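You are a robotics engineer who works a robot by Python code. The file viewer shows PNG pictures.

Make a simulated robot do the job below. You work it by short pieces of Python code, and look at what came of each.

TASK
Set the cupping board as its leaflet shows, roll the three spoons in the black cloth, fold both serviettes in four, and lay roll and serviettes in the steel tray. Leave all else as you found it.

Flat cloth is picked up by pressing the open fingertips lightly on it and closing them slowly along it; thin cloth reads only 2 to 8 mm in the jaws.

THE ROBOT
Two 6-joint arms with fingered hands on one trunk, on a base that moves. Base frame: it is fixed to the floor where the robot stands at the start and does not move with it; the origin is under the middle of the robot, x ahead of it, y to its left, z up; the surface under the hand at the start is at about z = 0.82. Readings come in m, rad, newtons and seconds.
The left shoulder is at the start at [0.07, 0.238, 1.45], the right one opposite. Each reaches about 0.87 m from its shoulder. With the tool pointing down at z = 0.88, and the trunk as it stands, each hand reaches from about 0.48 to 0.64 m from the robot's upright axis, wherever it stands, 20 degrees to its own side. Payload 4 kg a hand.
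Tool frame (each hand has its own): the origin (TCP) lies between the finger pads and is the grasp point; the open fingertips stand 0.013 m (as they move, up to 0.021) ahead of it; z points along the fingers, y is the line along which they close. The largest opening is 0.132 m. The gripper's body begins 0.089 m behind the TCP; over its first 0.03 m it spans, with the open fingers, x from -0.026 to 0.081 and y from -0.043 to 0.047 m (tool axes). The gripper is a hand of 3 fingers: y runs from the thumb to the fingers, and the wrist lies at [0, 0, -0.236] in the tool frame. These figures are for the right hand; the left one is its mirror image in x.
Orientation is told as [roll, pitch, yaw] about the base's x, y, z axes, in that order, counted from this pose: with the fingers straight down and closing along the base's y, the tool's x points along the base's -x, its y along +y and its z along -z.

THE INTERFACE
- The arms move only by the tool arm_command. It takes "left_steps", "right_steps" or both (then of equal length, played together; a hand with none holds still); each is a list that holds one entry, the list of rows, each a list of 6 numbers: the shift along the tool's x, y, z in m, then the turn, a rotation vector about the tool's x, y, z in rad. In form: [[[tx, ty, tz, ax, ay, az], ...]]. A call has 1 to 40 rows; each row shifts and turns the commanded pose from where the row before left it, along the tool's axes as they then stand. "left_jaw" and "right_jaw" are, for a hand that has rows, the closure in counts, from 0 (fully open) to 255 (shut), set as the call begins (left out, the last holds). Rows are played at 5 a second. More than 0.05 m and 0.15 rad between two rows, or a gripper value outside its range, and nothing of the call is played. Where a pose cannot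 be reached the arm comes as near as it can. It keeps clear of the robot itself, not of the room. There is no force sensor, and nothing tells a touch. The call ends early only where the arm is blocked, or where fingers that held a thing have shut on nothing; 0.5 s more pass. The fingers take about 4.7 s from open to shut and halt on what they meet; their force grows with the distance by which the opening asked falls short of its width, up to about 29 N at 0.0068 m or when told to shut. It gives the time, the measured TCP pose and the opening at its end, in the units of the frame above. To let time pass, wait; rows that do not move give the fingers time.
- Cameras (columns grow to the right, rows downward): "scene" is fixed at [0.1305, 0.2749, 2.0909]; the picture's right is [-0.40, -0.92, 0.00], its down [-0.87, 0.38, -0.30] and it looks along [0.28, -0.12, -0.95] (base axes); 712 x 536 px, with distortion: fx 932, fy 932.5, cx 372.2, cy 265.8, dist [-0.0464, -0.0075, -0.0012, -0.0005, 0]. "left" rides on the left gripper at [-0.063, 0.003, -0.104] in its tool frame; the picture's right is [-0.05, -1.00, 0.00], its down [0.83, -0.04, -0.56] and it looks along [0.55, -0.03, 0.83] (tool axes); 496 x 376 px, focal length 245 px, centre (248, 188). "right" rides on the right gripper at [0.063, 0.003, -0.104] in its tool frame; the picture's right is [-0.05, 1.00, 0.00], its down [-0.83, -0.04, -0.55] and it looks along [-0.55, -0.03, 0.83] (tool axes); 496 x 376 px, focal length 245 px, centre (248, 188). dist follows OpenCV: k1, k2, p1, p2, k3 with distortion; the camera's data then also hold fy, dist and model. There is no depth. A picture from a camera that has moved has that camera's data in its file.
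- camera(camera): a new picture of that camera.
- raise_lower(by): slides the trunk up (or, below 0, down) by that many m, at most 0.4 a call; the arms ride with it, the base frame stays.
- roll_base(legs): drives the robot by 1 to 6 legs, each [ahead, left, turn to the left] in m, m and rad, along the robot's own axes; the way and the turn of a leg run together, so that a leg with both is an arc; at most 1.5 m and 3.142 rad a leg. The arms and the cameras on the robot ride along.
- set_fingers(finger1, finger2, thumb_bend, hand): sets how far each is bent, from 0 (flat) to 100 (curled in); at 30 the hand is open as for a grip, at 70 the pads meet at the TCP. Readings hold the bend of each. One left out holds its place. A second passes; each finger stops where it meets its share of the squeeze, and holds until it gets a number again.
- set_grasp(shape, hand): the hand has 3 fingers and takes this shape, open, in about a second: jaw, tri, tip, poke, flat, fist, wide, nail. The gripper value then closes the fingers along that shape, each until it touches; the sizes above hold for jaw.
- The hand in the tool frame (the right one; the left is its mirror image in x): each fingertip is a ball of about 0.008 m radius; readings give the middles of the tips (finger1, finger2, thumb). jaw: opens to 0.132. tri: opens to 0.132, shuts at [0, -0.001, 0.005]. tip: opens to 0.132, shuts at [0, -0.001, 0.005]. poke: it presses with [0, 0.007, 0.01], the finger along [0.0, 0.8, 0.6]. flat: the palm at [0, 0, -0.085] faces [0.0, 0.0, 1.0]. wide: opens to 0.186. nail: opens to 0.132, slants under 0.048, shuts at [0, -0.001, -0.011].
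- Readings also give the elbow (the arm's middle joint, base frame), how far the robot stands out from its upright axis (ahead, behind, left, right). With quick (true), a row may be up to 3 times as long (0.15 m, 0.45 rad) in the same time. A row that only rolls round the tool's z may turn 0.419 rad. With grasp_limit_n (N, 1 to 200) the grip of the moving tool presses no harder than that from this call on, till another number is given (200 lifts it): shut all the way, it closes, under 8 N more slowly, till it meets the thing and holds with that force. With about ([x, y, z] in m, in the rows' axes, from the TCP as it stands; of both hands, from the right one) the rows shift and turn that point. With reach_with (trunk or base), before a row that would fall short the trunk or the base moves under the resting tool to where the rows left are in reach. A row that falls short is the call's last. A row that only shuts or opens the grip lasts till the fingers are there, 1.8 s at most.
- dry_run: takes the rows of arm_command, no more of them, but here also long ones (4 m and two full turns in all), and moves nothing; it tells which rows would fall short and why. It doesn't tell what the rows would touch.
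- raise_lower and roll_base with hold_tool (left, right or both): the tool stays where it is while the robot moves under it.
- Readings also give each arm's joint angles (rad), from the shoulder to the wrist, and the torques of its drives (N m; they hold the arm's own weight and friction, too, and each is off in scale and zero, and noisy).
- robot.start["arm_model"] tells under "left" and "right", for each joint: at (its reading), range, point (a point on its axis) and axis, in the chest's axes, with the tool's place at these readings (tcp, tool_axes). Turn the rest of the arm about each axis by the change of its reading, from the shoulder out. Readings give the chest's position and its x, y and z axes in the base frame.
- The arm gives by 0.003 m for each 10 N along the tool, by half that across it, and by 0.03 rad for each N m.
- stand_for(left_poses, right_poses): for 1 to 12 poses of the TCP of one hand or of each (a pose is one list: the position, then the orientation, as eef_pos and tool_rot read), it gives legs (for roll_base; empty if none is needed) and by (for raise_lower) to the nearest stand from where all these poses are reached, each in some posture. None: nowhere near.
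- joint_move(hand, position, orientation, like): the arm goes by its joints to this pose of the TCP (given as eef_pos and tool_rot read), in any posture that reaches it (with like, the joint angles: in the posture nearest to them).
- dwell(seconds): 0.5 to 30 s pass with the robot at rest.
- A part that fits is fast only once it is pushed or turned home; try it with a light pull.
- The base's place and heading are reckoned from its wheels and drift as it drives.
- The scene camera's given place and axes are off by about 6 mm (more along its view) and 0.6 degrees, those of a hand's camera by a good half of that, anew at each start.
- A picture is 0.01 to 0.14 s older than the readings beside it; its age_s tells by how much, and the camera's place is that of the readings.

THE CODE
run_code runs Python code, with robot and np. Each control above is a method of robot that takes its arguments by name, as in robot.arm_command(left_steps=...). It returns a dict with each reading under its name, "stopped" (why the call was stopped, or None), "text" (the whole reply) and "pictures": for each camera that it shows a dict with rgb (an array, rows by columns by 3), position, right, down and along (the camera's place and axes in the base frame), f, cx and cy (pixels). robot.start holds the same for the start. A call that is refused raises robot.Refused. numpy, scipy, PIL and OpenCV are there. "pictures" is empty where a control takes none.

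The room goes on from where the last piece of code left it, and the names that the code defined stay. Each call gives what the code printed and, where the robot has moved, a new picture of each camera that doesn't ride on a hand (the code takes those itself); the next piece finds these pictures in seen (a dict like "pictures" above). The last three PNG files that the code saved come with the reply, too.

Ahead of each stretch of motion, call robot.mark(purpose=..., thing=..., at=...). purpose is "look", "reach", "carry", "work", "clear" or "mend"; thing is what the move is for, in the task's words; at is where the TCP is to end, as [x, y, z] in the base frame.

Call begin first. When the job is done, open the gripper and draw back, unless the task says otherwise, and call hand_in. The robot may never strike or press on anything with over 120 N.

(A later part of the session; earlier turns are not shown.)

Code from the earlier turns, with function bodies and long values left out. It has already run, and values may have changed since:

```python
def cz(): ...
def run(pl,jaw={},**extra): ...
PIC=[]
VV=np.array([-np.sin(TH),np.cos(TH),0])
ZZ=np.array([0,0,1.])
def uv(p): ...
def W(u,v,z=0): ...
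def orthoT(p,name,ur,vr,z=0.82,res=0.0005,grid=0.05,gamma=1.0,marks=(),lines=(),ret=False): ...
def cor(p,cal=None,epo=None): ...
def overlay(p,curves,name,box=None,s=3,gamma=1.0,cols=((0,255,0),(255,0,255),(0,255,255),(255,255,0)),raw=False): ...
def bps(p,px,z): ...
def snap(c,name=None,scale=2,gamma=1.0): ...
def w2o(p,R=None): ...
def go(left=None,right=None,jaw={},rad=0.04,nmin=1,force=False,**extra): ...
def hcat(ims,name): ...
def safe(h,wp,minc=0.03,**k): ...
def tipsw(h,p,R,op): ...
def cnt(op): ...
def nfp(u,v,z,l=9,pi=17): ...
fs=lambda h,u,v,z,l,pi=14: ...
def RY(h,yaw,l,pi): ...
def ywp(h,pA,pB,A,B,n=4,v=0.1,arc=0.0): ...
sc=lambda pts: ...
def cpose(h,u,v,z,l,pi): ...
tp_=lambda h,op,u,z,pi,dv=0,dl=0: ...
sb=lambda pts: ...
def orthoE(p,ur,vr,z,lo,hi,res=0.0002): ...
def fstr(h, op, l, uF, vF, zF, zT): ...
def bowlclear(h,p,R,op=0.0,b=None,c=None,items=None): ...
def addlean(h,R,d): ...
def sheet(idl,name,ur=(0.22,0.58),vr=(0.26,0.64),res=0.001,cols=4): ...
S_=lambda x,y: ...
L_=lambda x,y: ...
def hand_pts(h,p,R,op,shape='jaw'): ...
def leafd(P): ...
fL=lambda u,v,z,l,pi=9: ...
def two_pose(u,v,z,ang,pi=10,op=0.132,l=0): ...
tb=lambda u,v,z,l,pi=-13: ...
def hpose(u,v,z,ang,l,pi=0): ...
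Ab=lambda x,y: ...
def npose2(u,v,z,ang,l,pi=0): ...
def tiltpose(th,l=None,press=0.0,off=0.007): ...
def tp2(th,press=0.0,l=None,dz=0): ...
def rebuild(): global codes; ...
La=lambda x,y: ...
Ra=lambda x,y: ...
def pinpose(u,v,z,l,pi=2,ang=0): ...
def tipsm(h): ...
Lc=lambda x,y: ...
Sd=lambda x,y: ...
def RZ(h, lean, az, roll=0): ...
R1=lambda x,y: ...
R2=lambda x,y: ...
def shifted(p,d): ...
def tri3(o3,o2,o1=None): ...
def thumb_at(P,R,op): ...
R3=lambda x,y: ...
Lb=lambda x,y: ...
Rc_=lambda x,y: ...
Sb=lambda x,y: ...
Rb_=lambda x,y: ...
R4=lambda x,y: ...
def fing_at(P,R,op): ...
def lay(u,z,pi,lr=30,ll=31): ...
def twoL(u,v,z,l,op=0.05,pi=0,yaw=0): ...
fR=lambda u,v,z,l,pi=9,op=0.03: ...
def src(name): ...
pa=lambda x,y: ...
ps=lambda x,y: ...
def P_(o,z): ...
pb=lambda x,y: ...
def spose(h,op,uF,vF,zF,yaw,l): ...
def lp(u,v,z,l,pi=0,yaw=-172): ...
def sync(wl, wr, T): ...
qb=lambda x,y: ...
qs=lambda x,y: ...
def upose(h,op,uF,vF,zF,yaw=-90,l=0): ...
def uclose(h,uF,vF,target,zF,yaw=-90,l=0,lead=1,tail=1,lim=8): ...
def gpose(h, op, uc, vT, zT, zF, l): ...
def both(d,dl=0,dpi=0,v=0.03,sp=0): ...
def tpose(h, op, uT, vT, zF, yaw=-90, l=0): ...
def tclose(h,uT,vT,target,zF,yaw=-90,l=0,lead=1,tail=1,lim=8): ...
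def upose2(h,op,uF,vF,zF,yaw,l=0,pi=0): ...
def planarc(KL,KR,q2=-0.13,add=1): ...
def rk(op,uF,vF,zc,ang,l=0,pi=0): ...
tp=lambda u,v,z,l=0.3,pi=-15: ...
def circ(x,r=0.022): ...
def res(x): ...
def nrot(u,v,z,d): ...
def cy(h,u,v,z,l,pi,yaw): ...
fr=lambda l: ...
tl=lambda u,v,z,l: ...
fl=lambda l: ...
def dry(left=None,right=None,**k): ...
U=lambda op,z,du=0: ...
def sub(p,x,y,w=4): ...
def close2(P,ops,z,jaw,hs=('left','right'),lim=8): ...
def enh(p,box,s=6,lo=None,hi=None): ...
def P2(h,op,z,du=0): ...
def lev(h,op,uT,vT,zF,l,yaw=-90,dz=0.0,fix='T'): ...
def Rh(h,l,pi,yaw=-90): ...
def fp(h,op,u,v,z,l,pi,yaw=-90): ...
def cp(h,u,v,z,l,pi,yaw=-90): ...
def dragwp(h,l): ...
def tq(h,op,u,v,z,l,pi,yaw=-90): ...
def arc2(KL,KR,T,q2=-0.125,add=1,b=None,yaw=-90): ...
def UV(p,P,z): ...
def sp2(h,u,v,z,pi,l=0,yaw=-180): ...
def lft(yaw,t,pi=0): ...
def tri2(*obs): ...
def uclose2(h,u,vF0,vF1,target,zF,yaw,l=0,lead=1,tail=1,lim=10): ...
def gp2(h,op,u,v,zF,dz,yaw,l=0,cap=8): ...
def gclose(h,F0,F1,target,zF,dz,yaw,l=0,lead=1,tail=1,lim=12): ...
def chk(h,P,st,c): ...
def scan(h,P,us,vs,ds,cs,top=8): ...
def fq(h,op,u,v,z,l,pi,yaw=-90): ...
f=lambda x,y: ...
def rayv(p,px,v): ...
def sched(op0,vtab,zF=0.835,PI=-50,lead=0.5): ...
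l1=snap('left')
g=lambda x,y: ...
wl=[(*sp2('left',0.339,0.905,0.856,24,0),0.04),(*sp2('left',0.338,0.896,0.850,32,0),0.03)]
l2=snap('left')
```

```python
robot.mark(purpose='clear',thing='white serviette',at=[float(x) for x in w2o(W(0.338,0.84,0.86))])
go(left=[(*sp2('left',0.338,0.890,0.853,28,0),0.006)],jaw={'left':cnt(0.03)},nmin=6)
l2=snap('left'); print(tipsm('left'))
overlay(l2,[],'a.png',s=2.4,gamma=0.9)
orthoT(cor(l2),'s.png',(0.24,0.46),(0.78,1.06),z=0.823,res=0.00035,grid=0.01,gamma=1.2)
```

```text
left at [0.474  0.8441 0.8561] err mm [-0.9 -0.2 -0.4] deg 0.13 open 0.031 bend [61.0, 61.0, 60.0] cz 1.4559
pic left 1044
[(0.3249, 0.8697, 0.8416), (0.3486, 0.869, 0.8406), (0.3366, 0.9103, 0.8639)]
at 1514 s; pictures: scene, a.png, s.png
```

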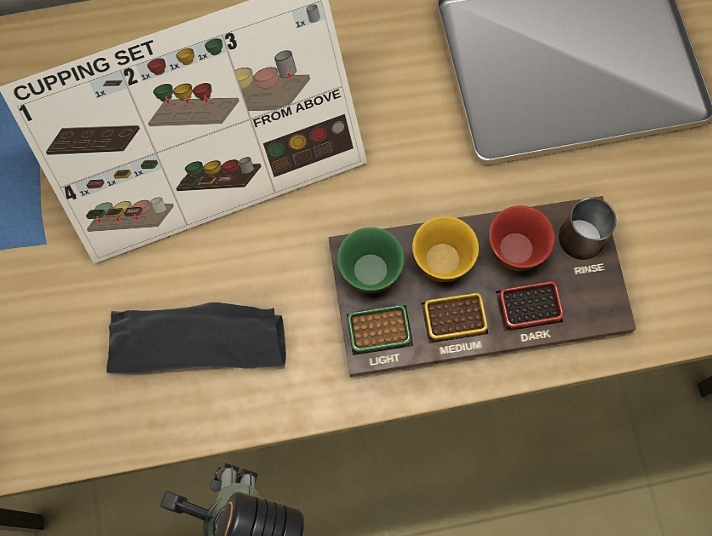

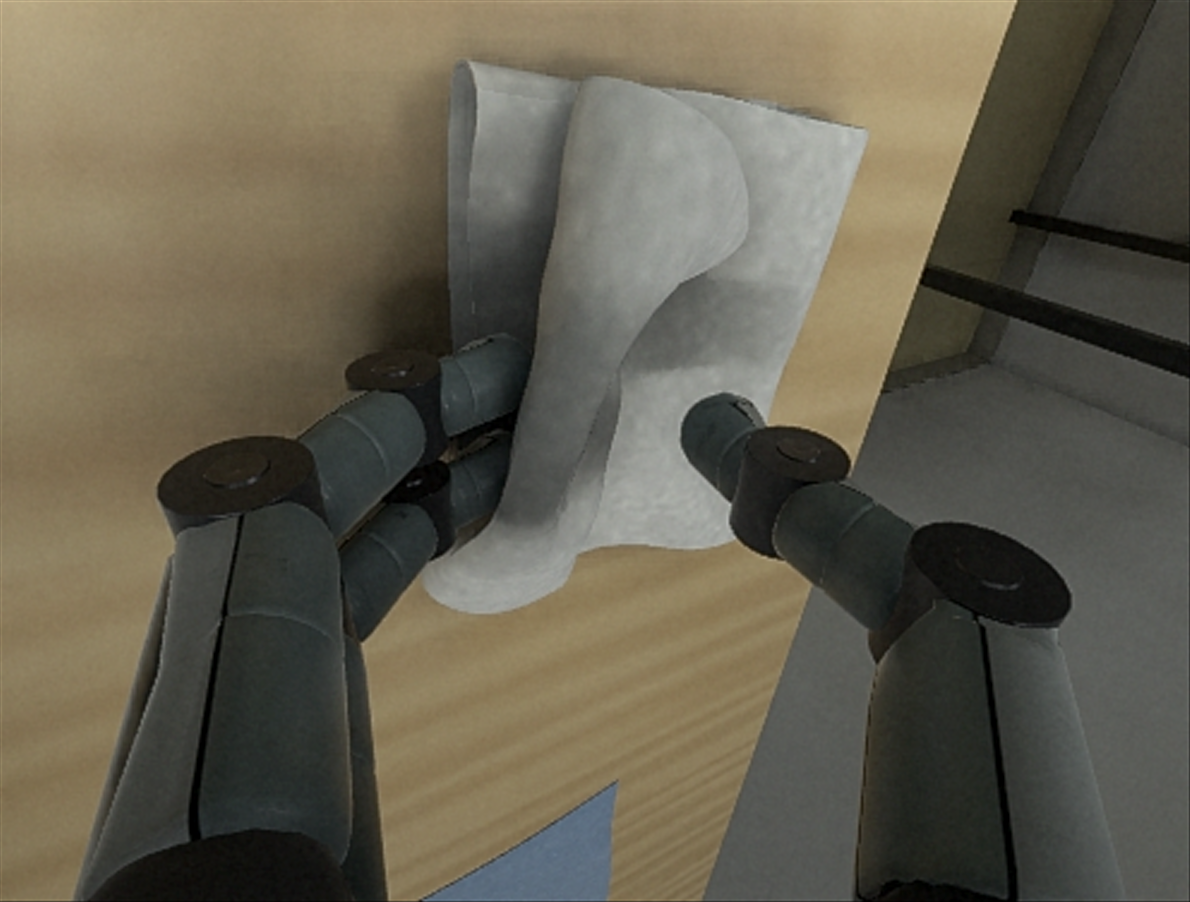

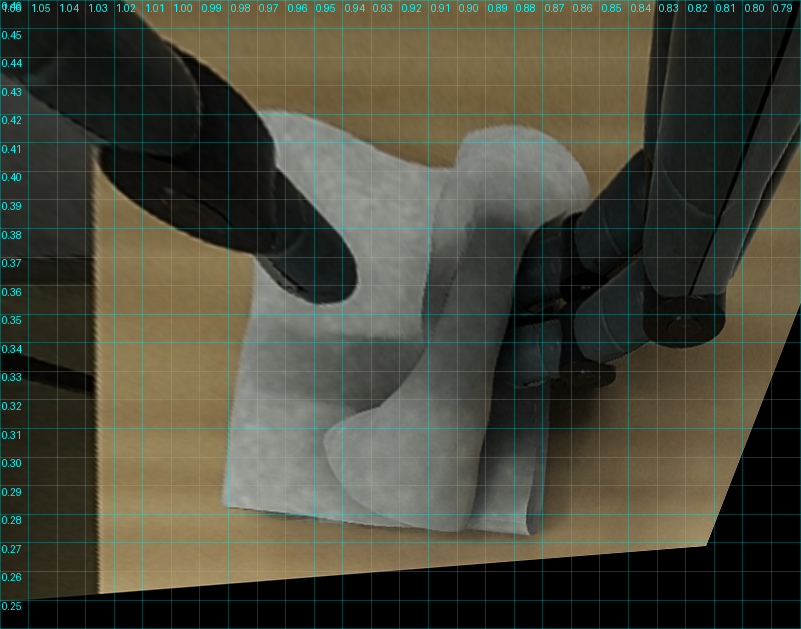

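```python
robot.mark(purpose='work',thing='white serviette (second fold)',at=[float(x) for x in w2o(W(0.335,0.83,0.845))])
op=0.031
wl=[(*tq('left',op,0.335,0.922,0.862,0,14,-180),0.05),(*tq('left',op,0.333,0.925,0.842,0,-12,-180),0.05)]
print([tipsw('left',*w[:2],op)[:,2].round(3) for w in wl],[(tipsw('left',*w[:2],op)@VV).round(3) for w in wl])
op2=0.06
wl=[(*tq('left',0.04,0.335,0.918,0.860,0,14,-180),0.02),(*tq('left',op2,0.333,0.925,0.842,0,-8,-180),0.03)]
print([(tipsw('left',*w[:2],o)@np.c_[VV,ZZ]).round(3).tolist() for w,o in zip(wl,(0.04,op2))])
safe('left',wl,0.03,op=op2,rad=0.01); go(left=wl,rad=0.01,jaw={'left':cnt(op2)},nmin=7)
l1=snap('left'); print(tipsm('left'))
wl=[(*tq('left',op2,0.333,0.895,0.840,0,-8,-180),0.03)]
go(left=wl)
l2=snap('left'); print(tipsm('left'))
hcat([overlay(k,[],None,box=(100,0,420,300),s=2.4,gamma=0.9) for k in (l1,l2)],'a.png')
orthoT(cor(l2),'s.png',(0.24,0.46),(0.78,1.06),z=0.823,res=0.00035,grid=0.01,gamma=1.2)
```

```text
[array([0.85 , 0.85 , 0.862]), array([0.851, 0.851, 0.842])] [array([0.876, 0.876, 0.922]), array([0.878, 0.878, 0.925])]
[[[0.863, 0.845], [0.863, 0.845], [0.918, 0.86]], [[0.849, 0.852], [0.849, 0.852], [0.925, 0.842]]]
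left rows 7 margin 0.16 leaflet (0.269, 'f1', [0.338, 0.888])
  left at [0.4696 0.8428 0.8517] err mm [-0.1 -1.1  0.1] deg 0.36 open 0.0596 bend [52.0, 52.0, 52.0] cz 1.4559
pic left 1045
[(0.321, 0.8481, 0.8529), (0.3451, 0.8483, 0.8517), (0.3326, 0.9242, 0.8424)]
  left at [0.4648 0.8137 0.8498] err mm [-0.7 -0.5  0.2] deg 0.32 open 0.0596 bend [52.0, 52.0, 52.0] cz 1.4559
pic left 1046
[(0.3204, 0.8186, 0.8513), (0.3445, 0.8188, 0.85), (0.332, 0.8946, 0.8402)]
at 1517 s; pictures: scene, a.png, s.png
```

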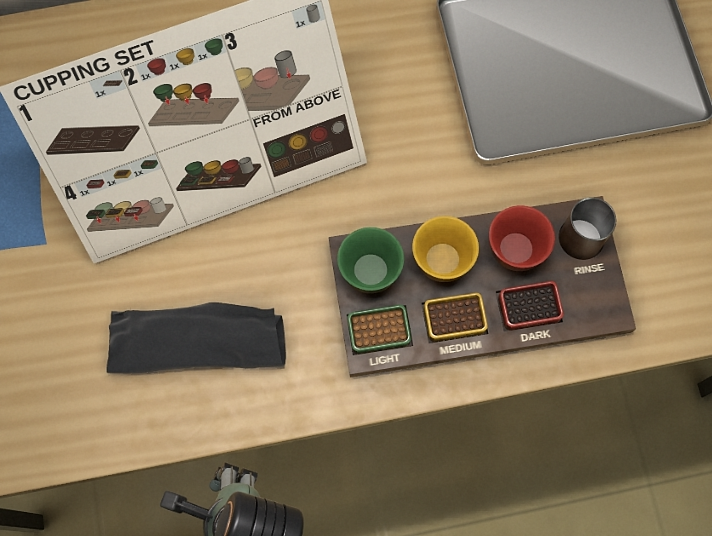

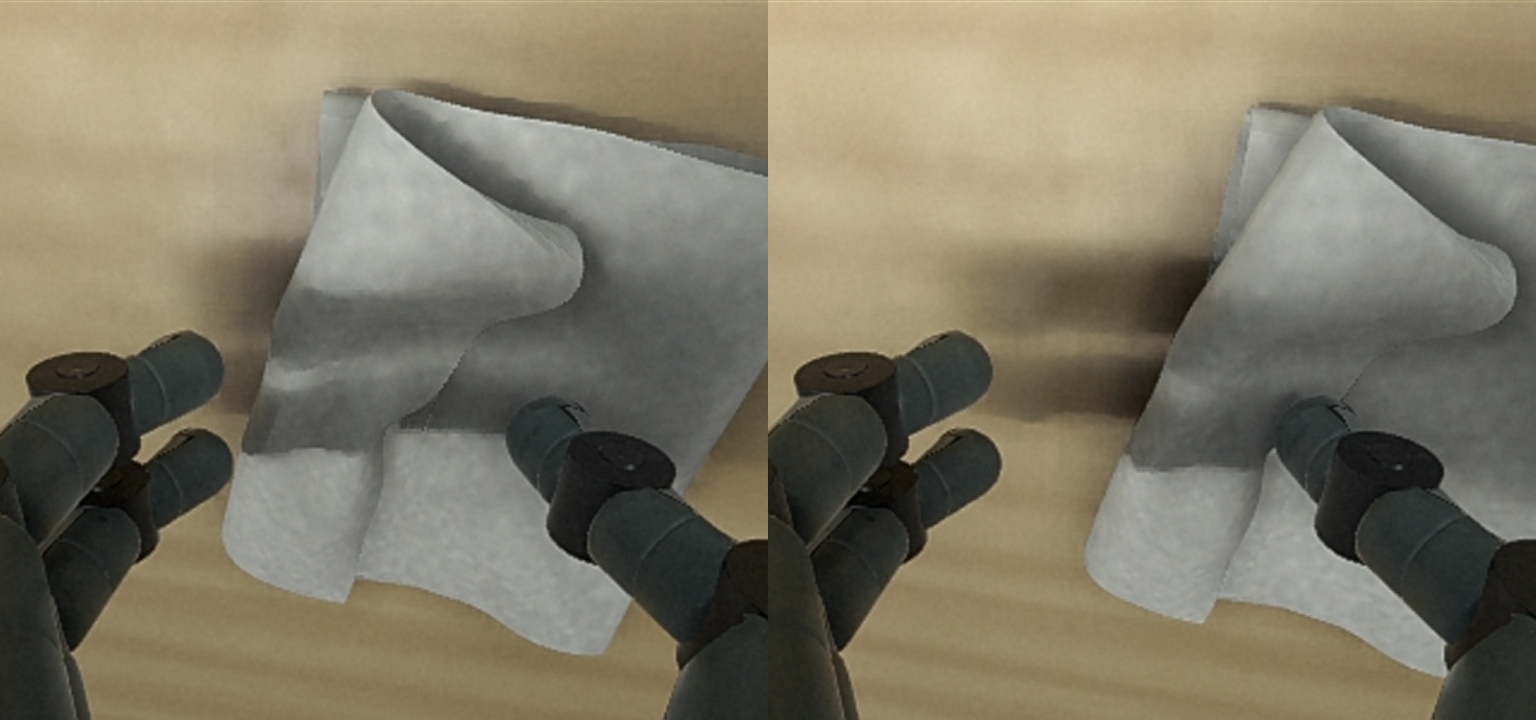

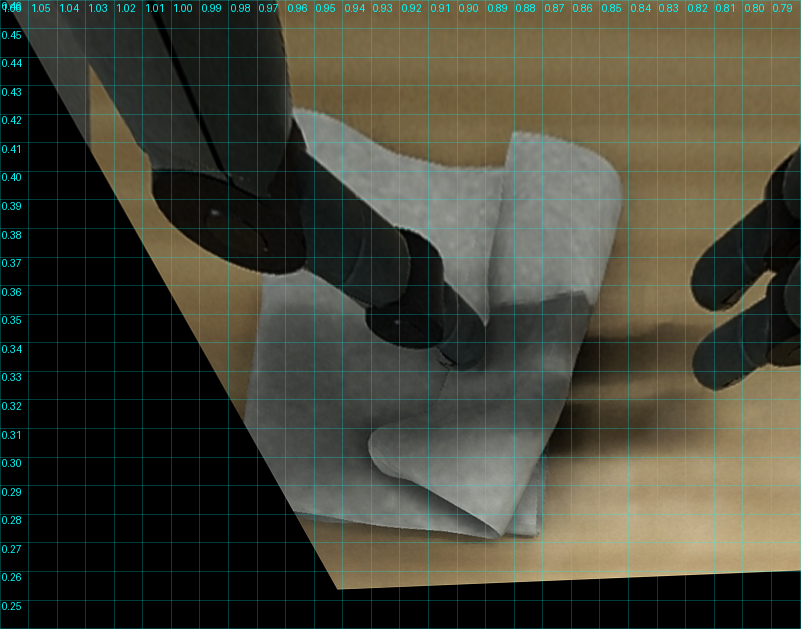

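```python
f1=lambda x,y:(100+x/2.4,y/2.4); f2=lambda x,y:(100+(x-768)/2.4,y/2.4)
for n,p1,p2 in [('hem far corner',(345,602),(1203,623)),('hem near corner',(583,262),(1516,285)),('bend near',(377,90),(1330,107)),('lower near',(323,92),(1252,107)),('notch',(388,428),(1272,452)),('edge concave',(487,326),(1392,346)),('bend far',(223,540),(1086,560)),('upper/hem crossing',(355,577),(1218,598))]:
    print(n,tri2((l1,f1(*p1)),(l2,f2(*p2))))
hcat([enh(l1,(180,20,380,280),3.8),enh(l2,(220,20,420,280),3.8)],'a.png')
overlay(l1,[],'b.png',s=2.4,gamma=0.9)
```

```text
hem far corner ((0.4154, 0.8812, 0.8212), [0.2, 0.2])
hem near corner ((0.2973, 0.9241, 0.8356), [0.2, 0.2])
bend near ((0.2713, 0.8834, 0.8418), [0.0, 0.0])
lower near ((0.2725, 0.872, 0.8284), [0.1, 0.1])
notch ((0.3459, 0.8898, 0.8245), [0.5, 0.5])
edge concave ((0.3155, 0.9098, 0.8251), [0.0, 0.0])
bend far ((0.3904, 0.8435, 0.8261), [0.1, 0.1])
upper/hem crossing ((0.4015, 0.884, 0.823), [0.2, 0.2])
at 1517 s; pictures: a.png, b.png
```

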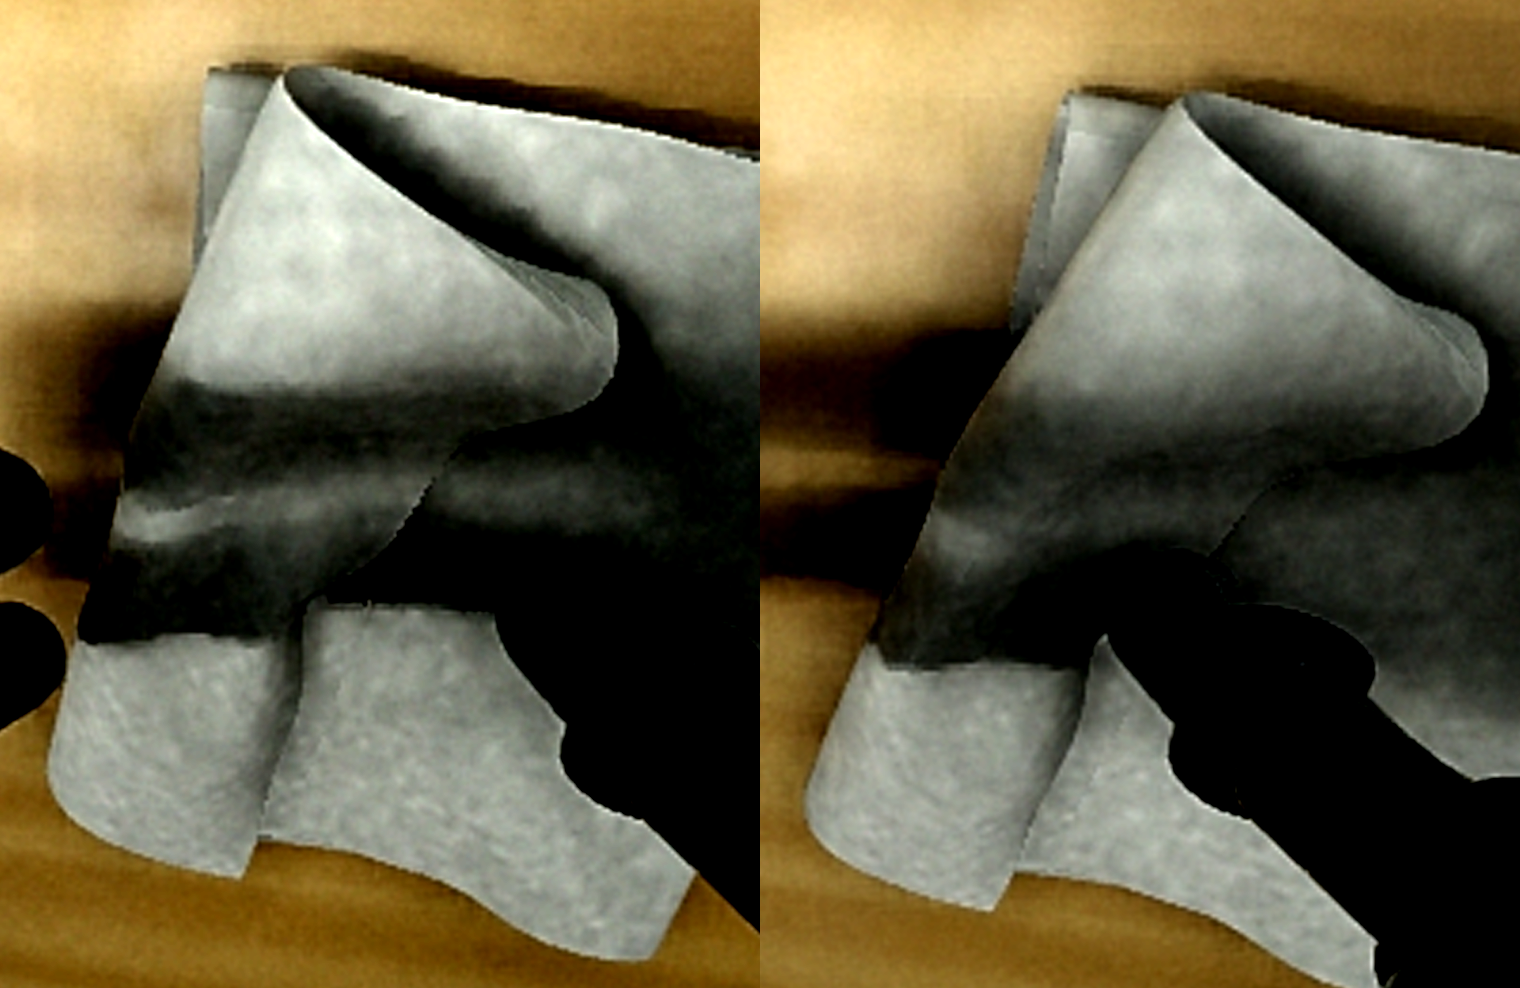

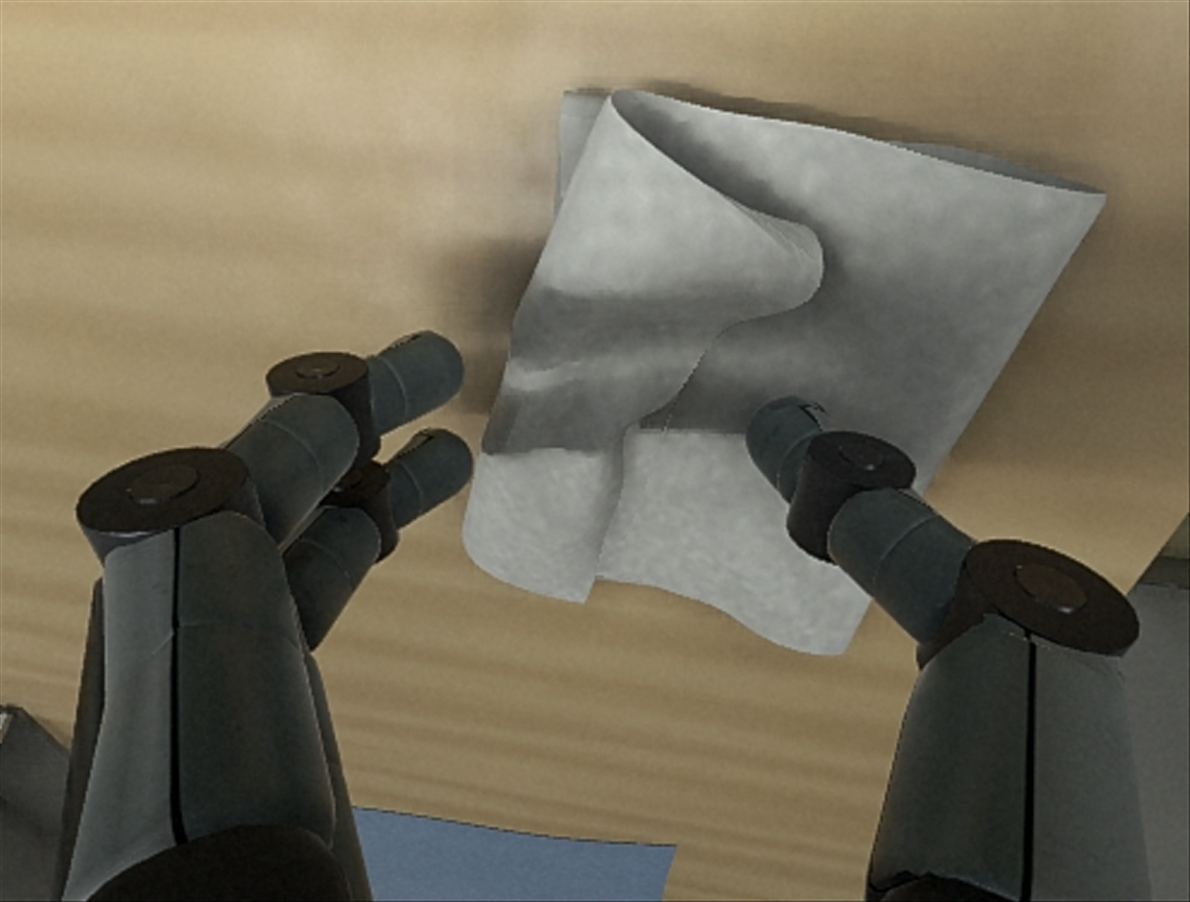

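```python
robot.mark(purpose='mend',thing='white serviette',at=[float(x) for x in w2o(W(0.31,0.89,0.845))])
op=0.05; YA=-160; PI=-28
wl=[(*tq('left',0.058,0.328,0.902,0.856,0,-10,-180),0.05),(*tq('left',0.052,0.285,0.935,0.856,0,-24,YA-5),0.07),(*tq('left',op,0.279,0.936,0.8345,0,PI,YA),0.04)]
safe('left',wl,0.03,op=op,rad=0.01); go(left=wl,rad=0.01,jaw={'left':cnt(op)})
l1=snap('left'); print(tipsm('left'))
overlay(l1,[],'a.png',s=2.4,gamma=0.9)
```

```text
left rows 9 margin 0.45 leaflet (0.283, 'f1', [0.331, 0.86])
  left at [0.4284 0.8716 0.8543] err mm [-0.6 -1.1  0.1] deg 0.23 open 0.0499 bend [55.0, 55.0, 55.0] cz 1.4559
pic left 1047
[(0.2877, 0.8748, 0.8657), (0.3098, 0.8831, 0.865), (0.2784, 0.9351, 0.8347)]
at 1520 s; pictures: scene, a.png
```

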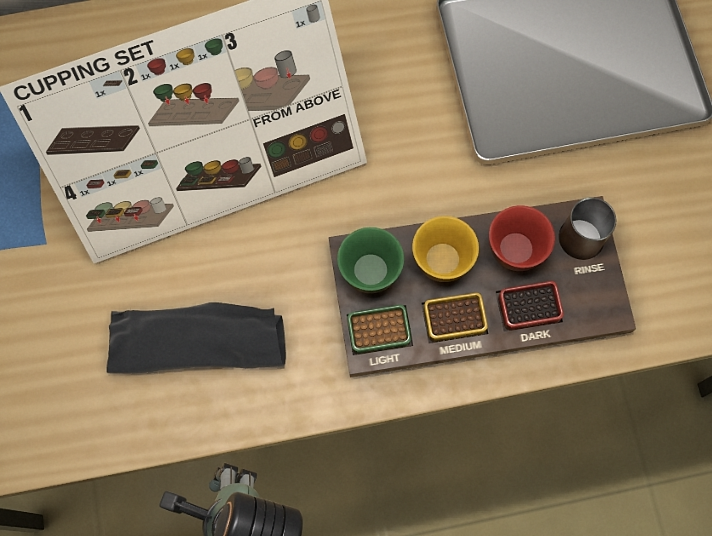

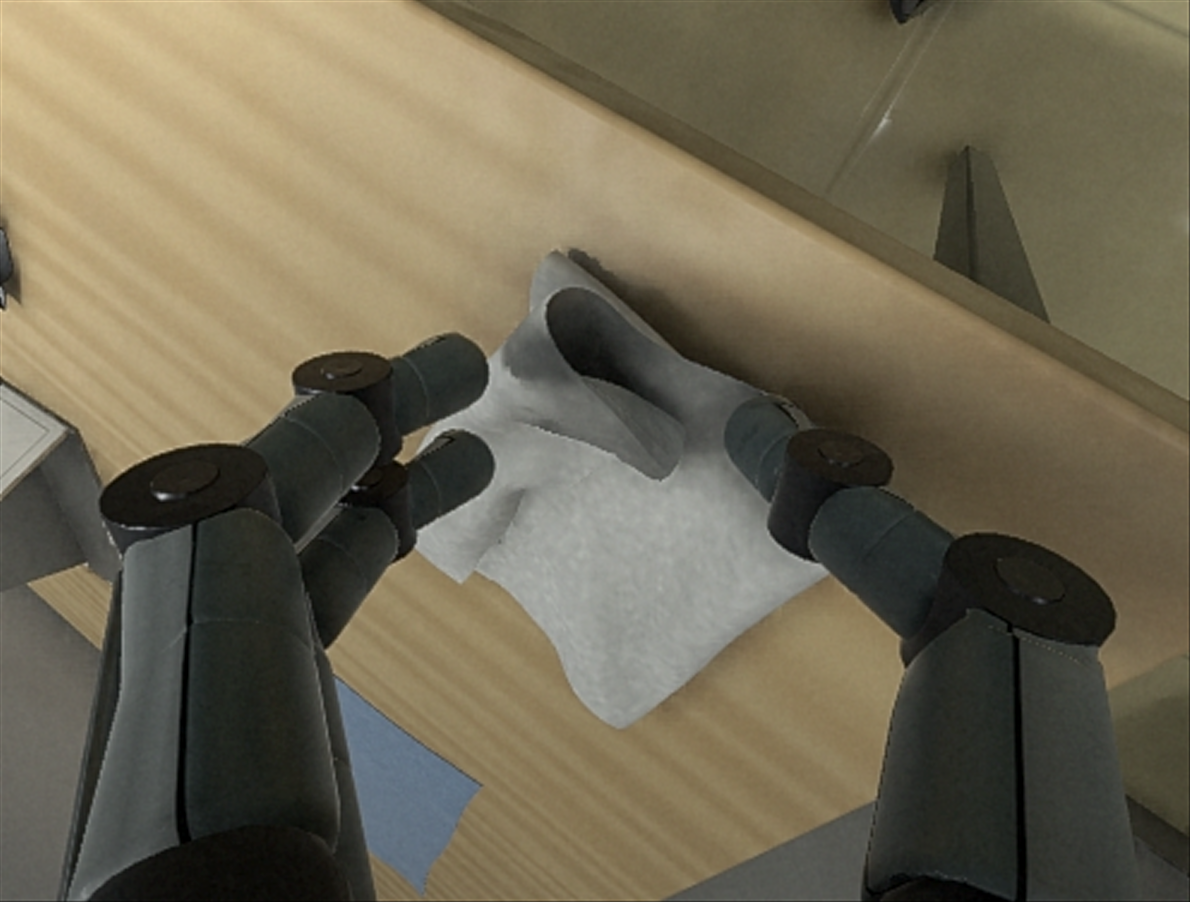

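```python
def epi(pa,pxs,pb,zs=np.arange(0.822,0.851,0.004)):
    return [np.array([bps(pa,np.array([px],float),z)[0] for z in zs]) for px in pxs]
f=lambda x,y:(x/2.4,y/2.4)
pts=[f(548,310),f(582,375),f(640,393),f(683,425),f(662,478)]
C=epi(l1,pts,PIC[1045])
hcat([overlay(PIC[1045],C,None,box=(220,20,380,160),s=5,gamma=0.9),overlay(l1,[[p] for p in pts],None,box=(180,90,340,230),s=5,gamma=0.9)],'a.png')
for c in C: print([(*np.round(uv(x),3).tolist(),round(float(x[2]),3)) for x in c[1:7]])
```

```text
[(0.287, 0.875, 0.826), (0.285, 0.876, 0.83), (0.282, 0.878, 0.834), (0.28, 0.88, 0.838), (0.277, 0.882, 0.842), (0.275, 0.883, 0.846)]
[(0.298, 0.89, 0.826), (0.295, 0.891, 0.83), (0.292, 0.892, 0.834), (0.29, 0.893, 0.838), (0.287, 0.895, 0.842), (0.284, 0.896, 0.846)]
[(0.293, 0.905, 0.826), (0.29, 0.906, 0.83), (0.288, 0.907, 0.834), (0.285, 0.908, 0.838), (0.282, 0.908, 0.842), (0.28, 0.909, 0.846)]
[(0.294, 0.919, 0.826), (0.291, 0.919, 0.83), (0.288, 0.919, 0.834), (0.286, 0.919, 0.838), (0.283, 0.92, 0.842), (0.28, 0.92, 0.846)]
[(0.311, 0.921, 0.826), (0.308, 0.922, 0.83), (0.305, 0.922, 0.834), (0.302, 0.922, 0.838), (0.298, 0.922, 0.842), (0.295, 0.922, 0.846)]
at 1520 s; pictures: a.png
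```

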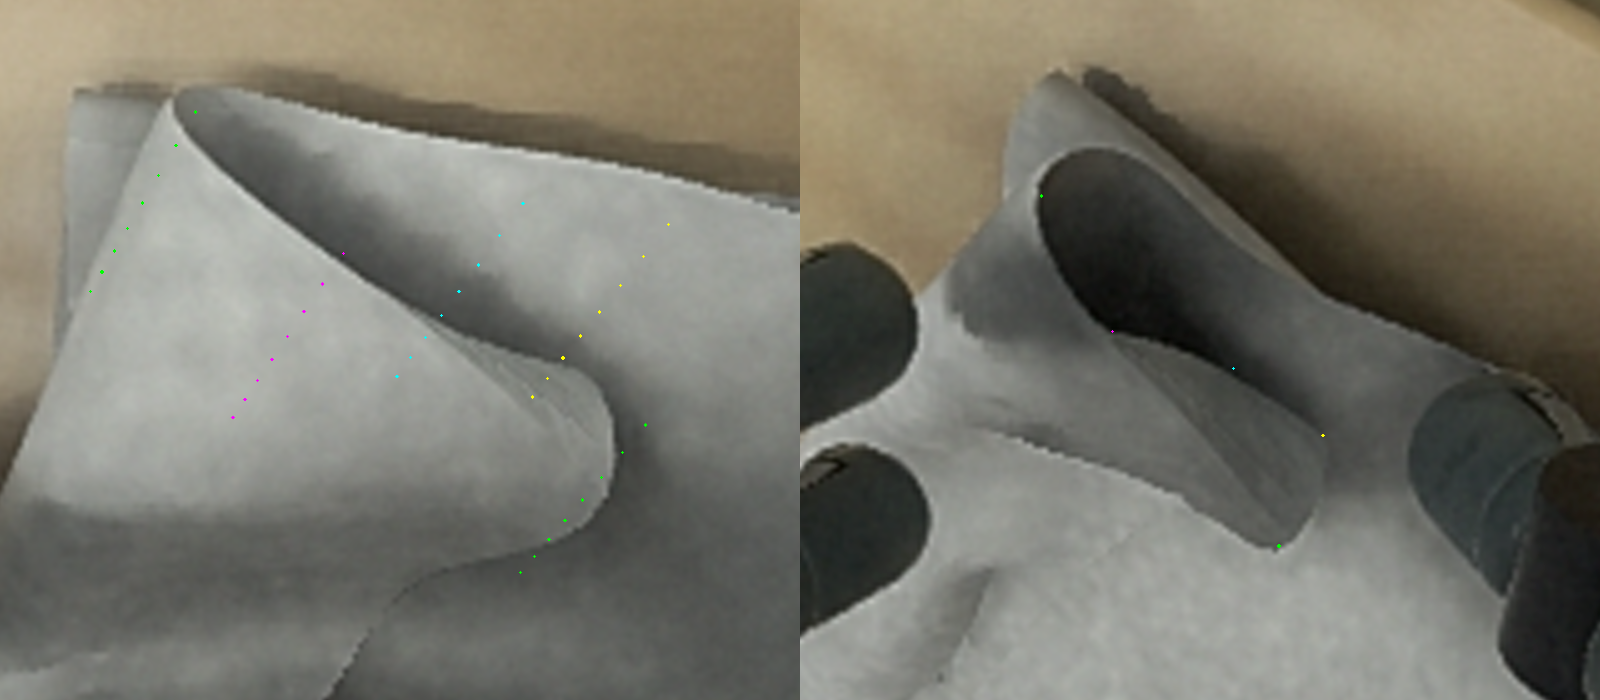

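```python
YA=-136; op=0.034
def cq(h,u,v,z,l,pi,yaw): 
    R=Rh(h,l,pi,yaw); return W(u,v,z)-0.0046*R[:,2],R
wl=[(*cq('left',0.292,0.911,0.846,0,-12,-148),0.04),(*cq('left',0.2925,0.9085,0.835,0,-1,YA),0.03)]
safe('left',wl,0.03,op=op,rad=0.005); go(left=wl,rad=0.005,jaw={'left':cnt(op)},grasp_limit_n=10)
l1=snap('left'); print(tipsm('left'))
run({'left':[w2o(*cq('left',0.2925,0.9085,0.835,0,-1,YA))]*8},{'left':255},grasp_limit_n=10)
l2=snap('left'); print(tipsm('left'))
hcat([overlay(k,[],None,box=(100,20,400,300),s=2.6,gamma=0.8) for k in (l1,l2)],'a.png')
```

```text
left rows 7 margin 0.46 leaflet (0.314, 'f1', [0.292, 0.909])
STOPPED stopped in row 7 (left hand): the held thing left the tool; the commanded pose is now the measured one
  left at [0.4323 0.8695 0.8402] err mm [-0.4 -1.5  0.6] deg 0.29 open 0.0328 bend [60.0, 60.0, 60.0] cz 1.4559
pic left 1048
[(0.3014, 0.881, 0.8358), (0.3178, 0.8975, 0.8353), (0.2744, 0.9249, 0.8365)]
  left at [0.4324 0.8706 0.8401] err mm [-0.3 -0.4  0.5] deg 0.13 open 0.0 bend [71.0, 70.0, 70.0] cz 1.4559
pic left 1049
[(0.2878, 0.8964, 0.8336), (0.3056, 0.9114, 0.8342), (0.2855, 0.9155, 0.8343)]
at 1524 s; pictures: scene, a.png
```

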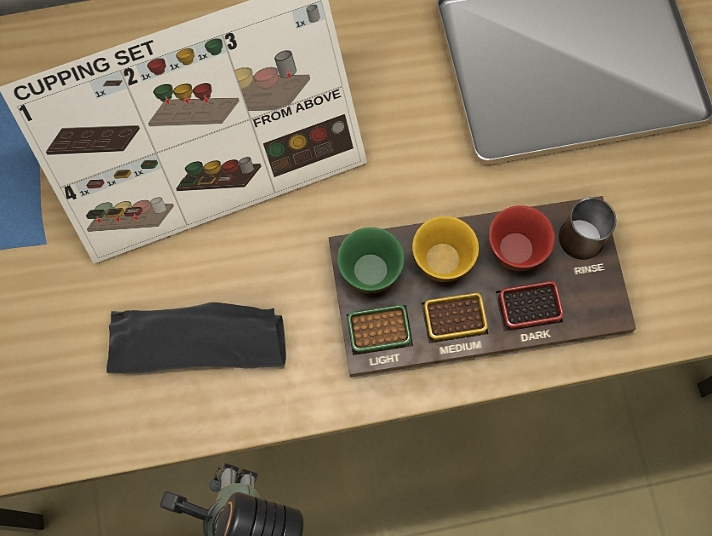

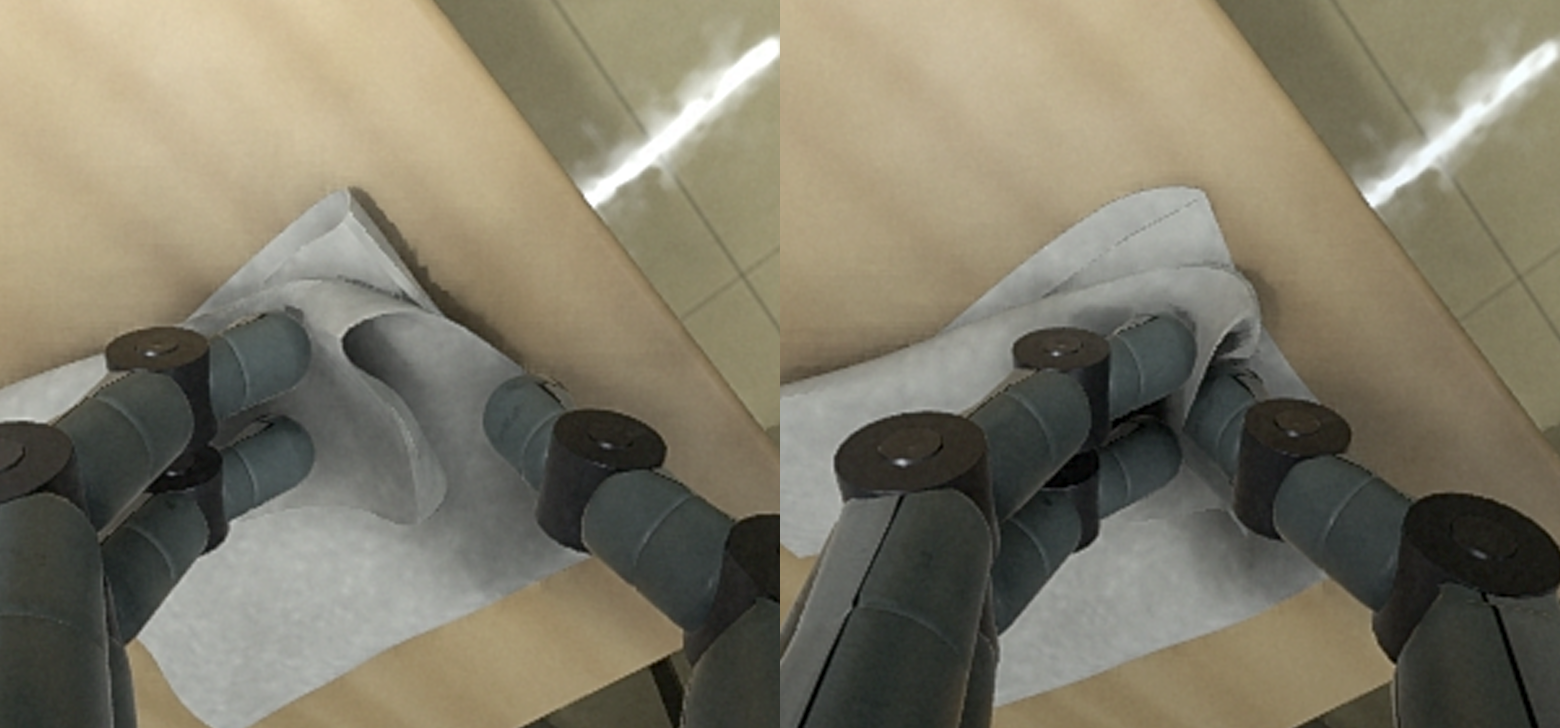

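```python
wl=[(*cq('left',0.290,0.918,0.875,0,-1,-145),0.04)]
go(left=wl)
l1=snap('left'); print(tipsm('left'))
overlay(l1,[],'a.png',s=2.4,gamma=0.9)
```

```text
left at [0.4316 0.8808 0.8801] err mm [ 0.  -0.   0.5] deg 0.13 open 0.0 bend [71.0, 71.0, 70.0] cz 1.4559
pic left 1050
[(0.2838, 0.9072, 0.8736), (0.3023, 0.9216, 0.8756), (0.2858, 0.9245, 0.8745)]
at 1526 s; pictures: scene, a.png
```

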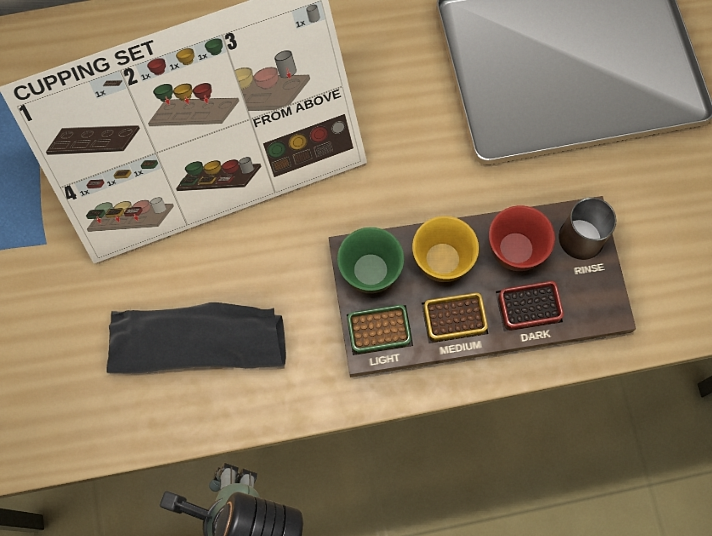

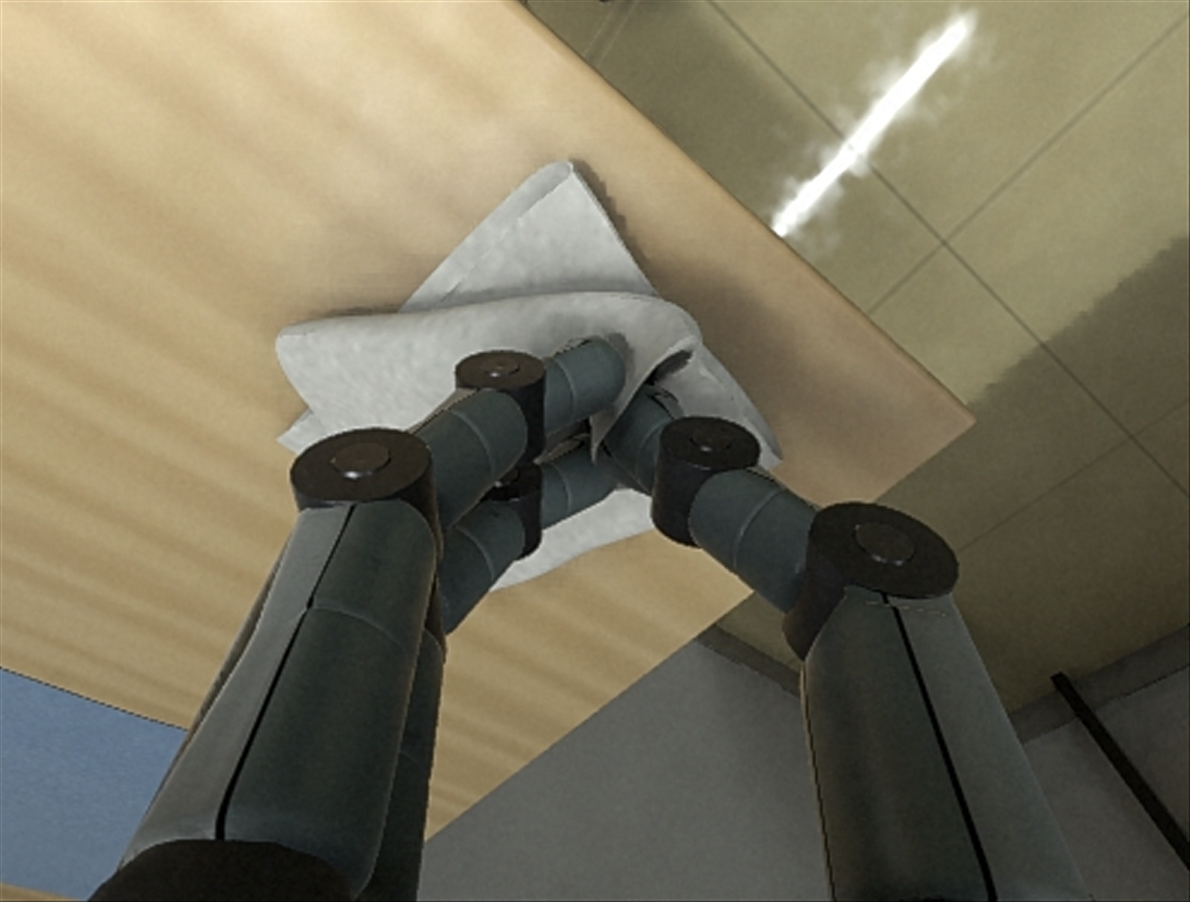

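```python
hcat([overlay(k,[],None,box=(225,105,335,215),s=7,gamma=0.9) for k in (l2,l1)],'a.png')
print(tri2((l2,(100+(1255-780)/2.6,20+320/2.6)),(l1,(698/2.4,335/2.4))))
```

```text
((0.3723, 1.1141, 0.3416), [12.0, 12.0])
at 1526 s; pictures: a.png
```

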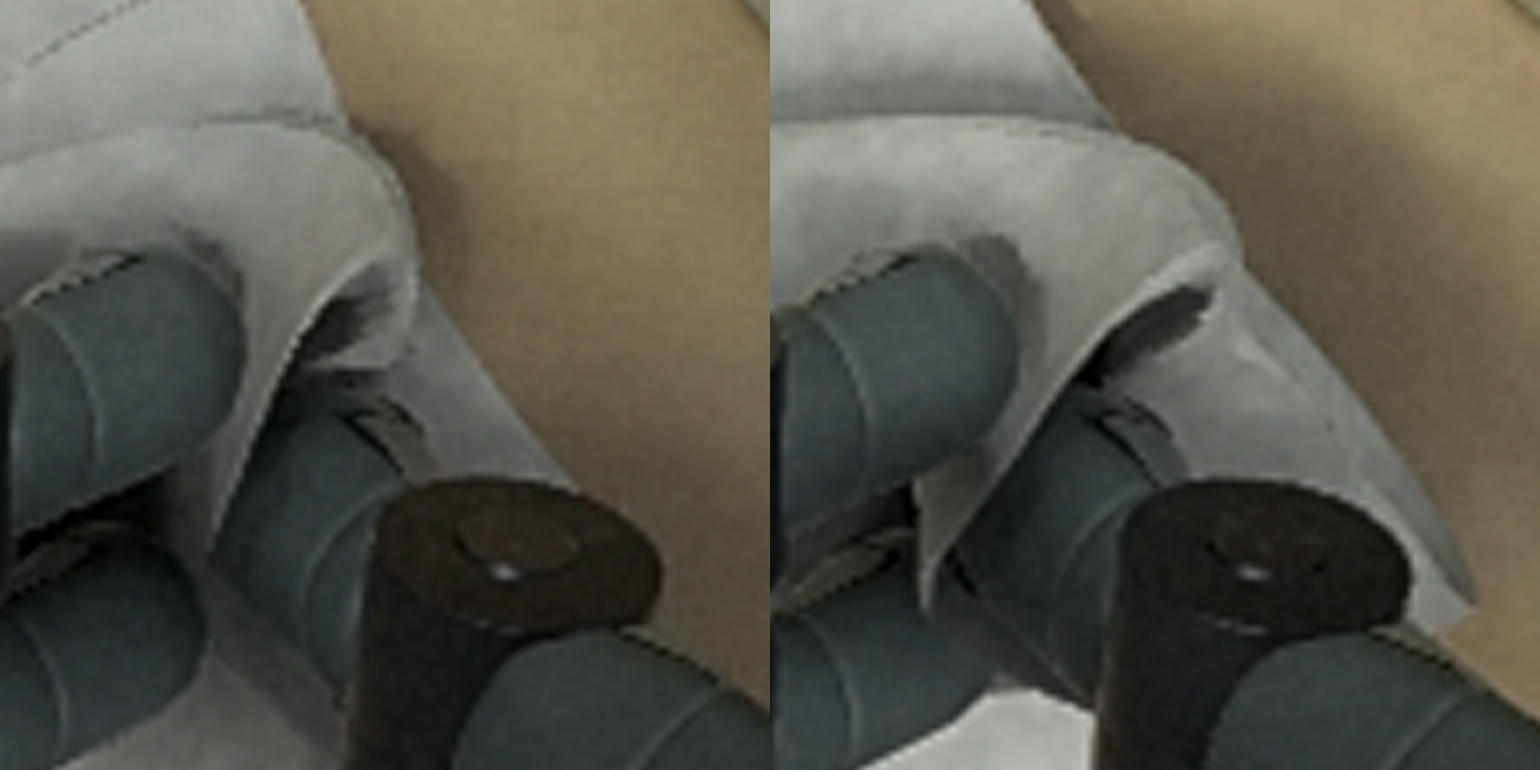

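```python
wl=[(*cq('left',0.286,0.945,0.915,0,0,-165),0.05),(*cq('left',0.284,0.975,0.945,0,5,-185),0.05)]
safe('left',wl,0.03,op=0,rad=0.02); go(left=wl,rad=0.02)
l2=snap('left'); print(tipsm('left'))
overlay(l2,[],'a.png',s=2.4,gamma=0.9)
orthoT(cor(l2),'s.png',(0.22,0.46),(0.78,1.08),z=0.823,res=0.00035,grid=0.01,gamma=1.2)
```

```text
left rows 11 margin 0.31 leaflet (0.336, 'f1', [0.29, 0.921])
  left at [0.4334 0.9379 0.95  ] err mm [-0.3  0.3  0.4] deg 0.18 open 0.0 bend [71.0, 71.0, 70.0] cz 1.4559
pic left 1051
[(0.2719, 0.9713, 0.943), (0.2953, 0.9701, 0.945), (0.2846, 0.983, 0.9452)]
at 1529 s; pictures: scene, a.png, s.png
```

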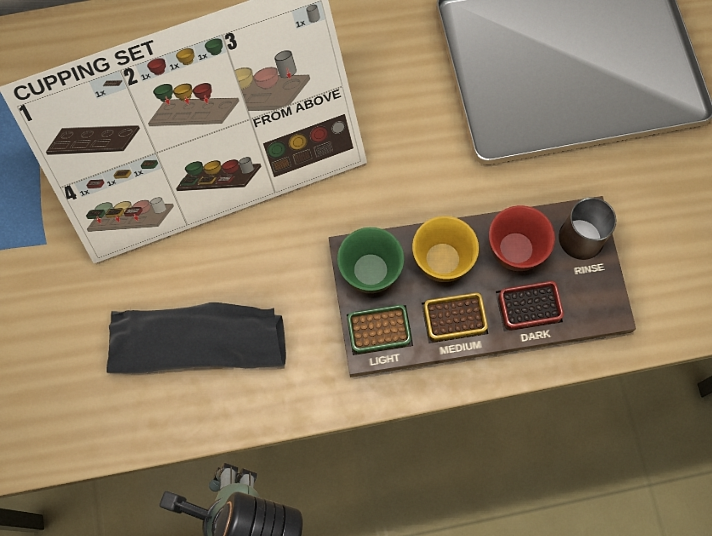

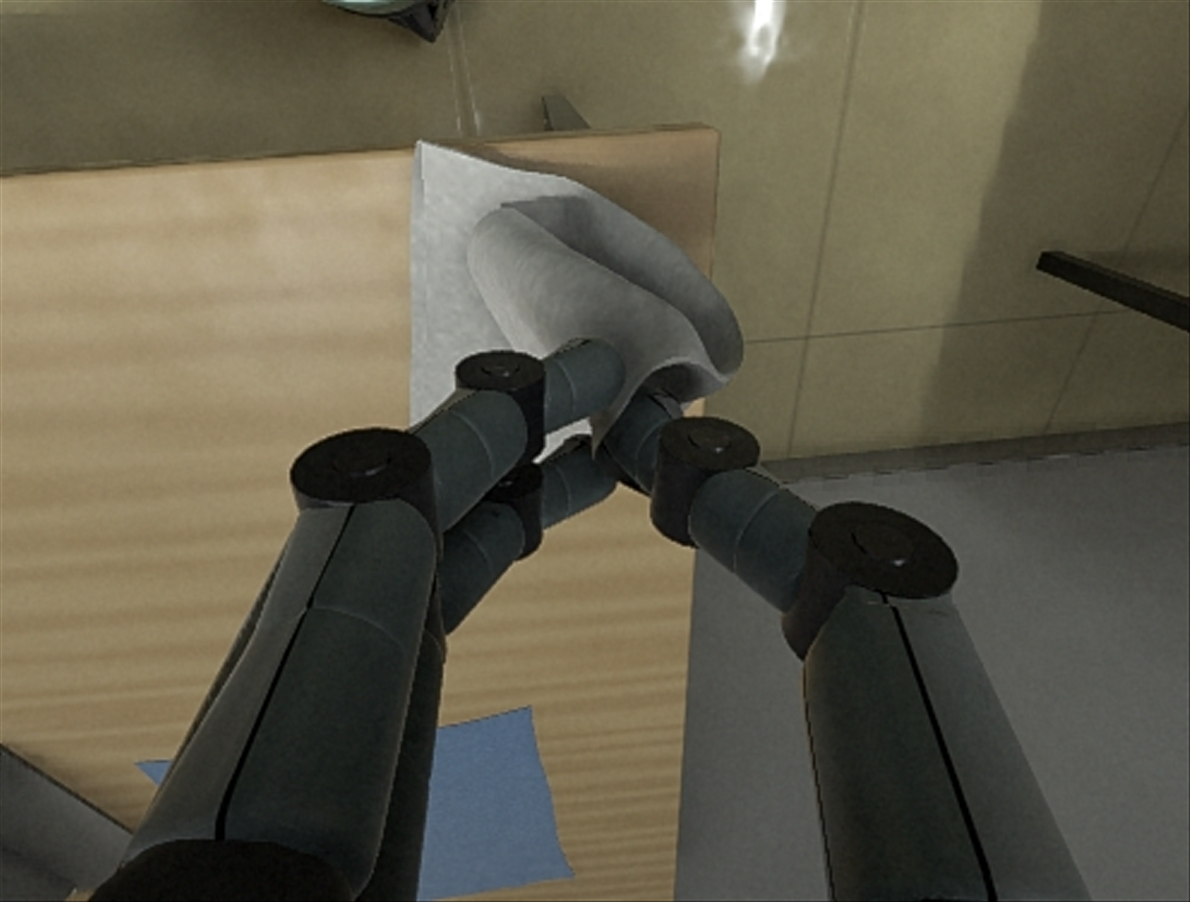

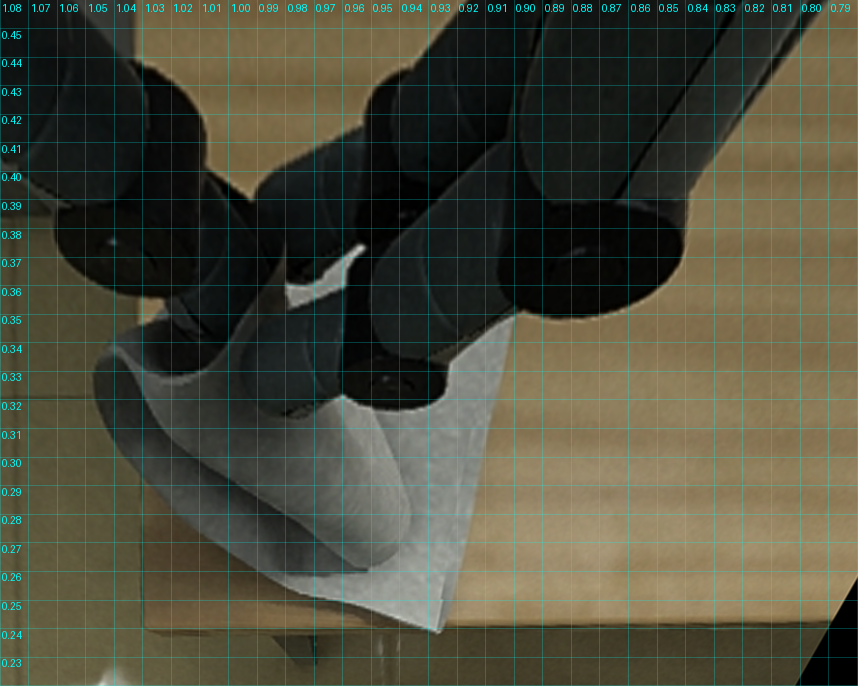

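```python
cand=[]
for pi in (0,-15,-30,-45):
    for l in (-30,-15,0,15):
        P=[cq('left',0.34,0.94,1.02,l*0.5,pi*0.5,-160),cq('left',0.40,0.87,1.11,l,pi,-125)]
        print(pi,l,chk('left',P,None,cz()))
```

```text
0 -30 [(0.86, 0.13), (-0.15, -0.04)]
0 -15 [(1.02, 0.19), (0.24, -0.3)]
0 0 [(1.11, 0.27), (0.63, -0.12)]
0 15 [(1.11, 0.36), (0.94, 0.23)]
-15 -30 [(1.39, 0.11), (-0.15, 0.12)]
-15 -15 [None, (0.42, -0.01)]
-15 0 [None, (1.1, 0.15)]
-15 15 [None, None]
-30 -30 [None, (-0.12, 0.02)]
-30 -15 [None, (0.68, -0.02)]
-30 0 [None, None]
-30 15 [None, None]
-45 -30 [None, (-0.06, -0.0)]
-45 -15 [None, (0.85, -0.05)]
-45 0 [None, None]
-45 15 [None, None]
at 1529 s; pictures: none, as the robot has not moved
```

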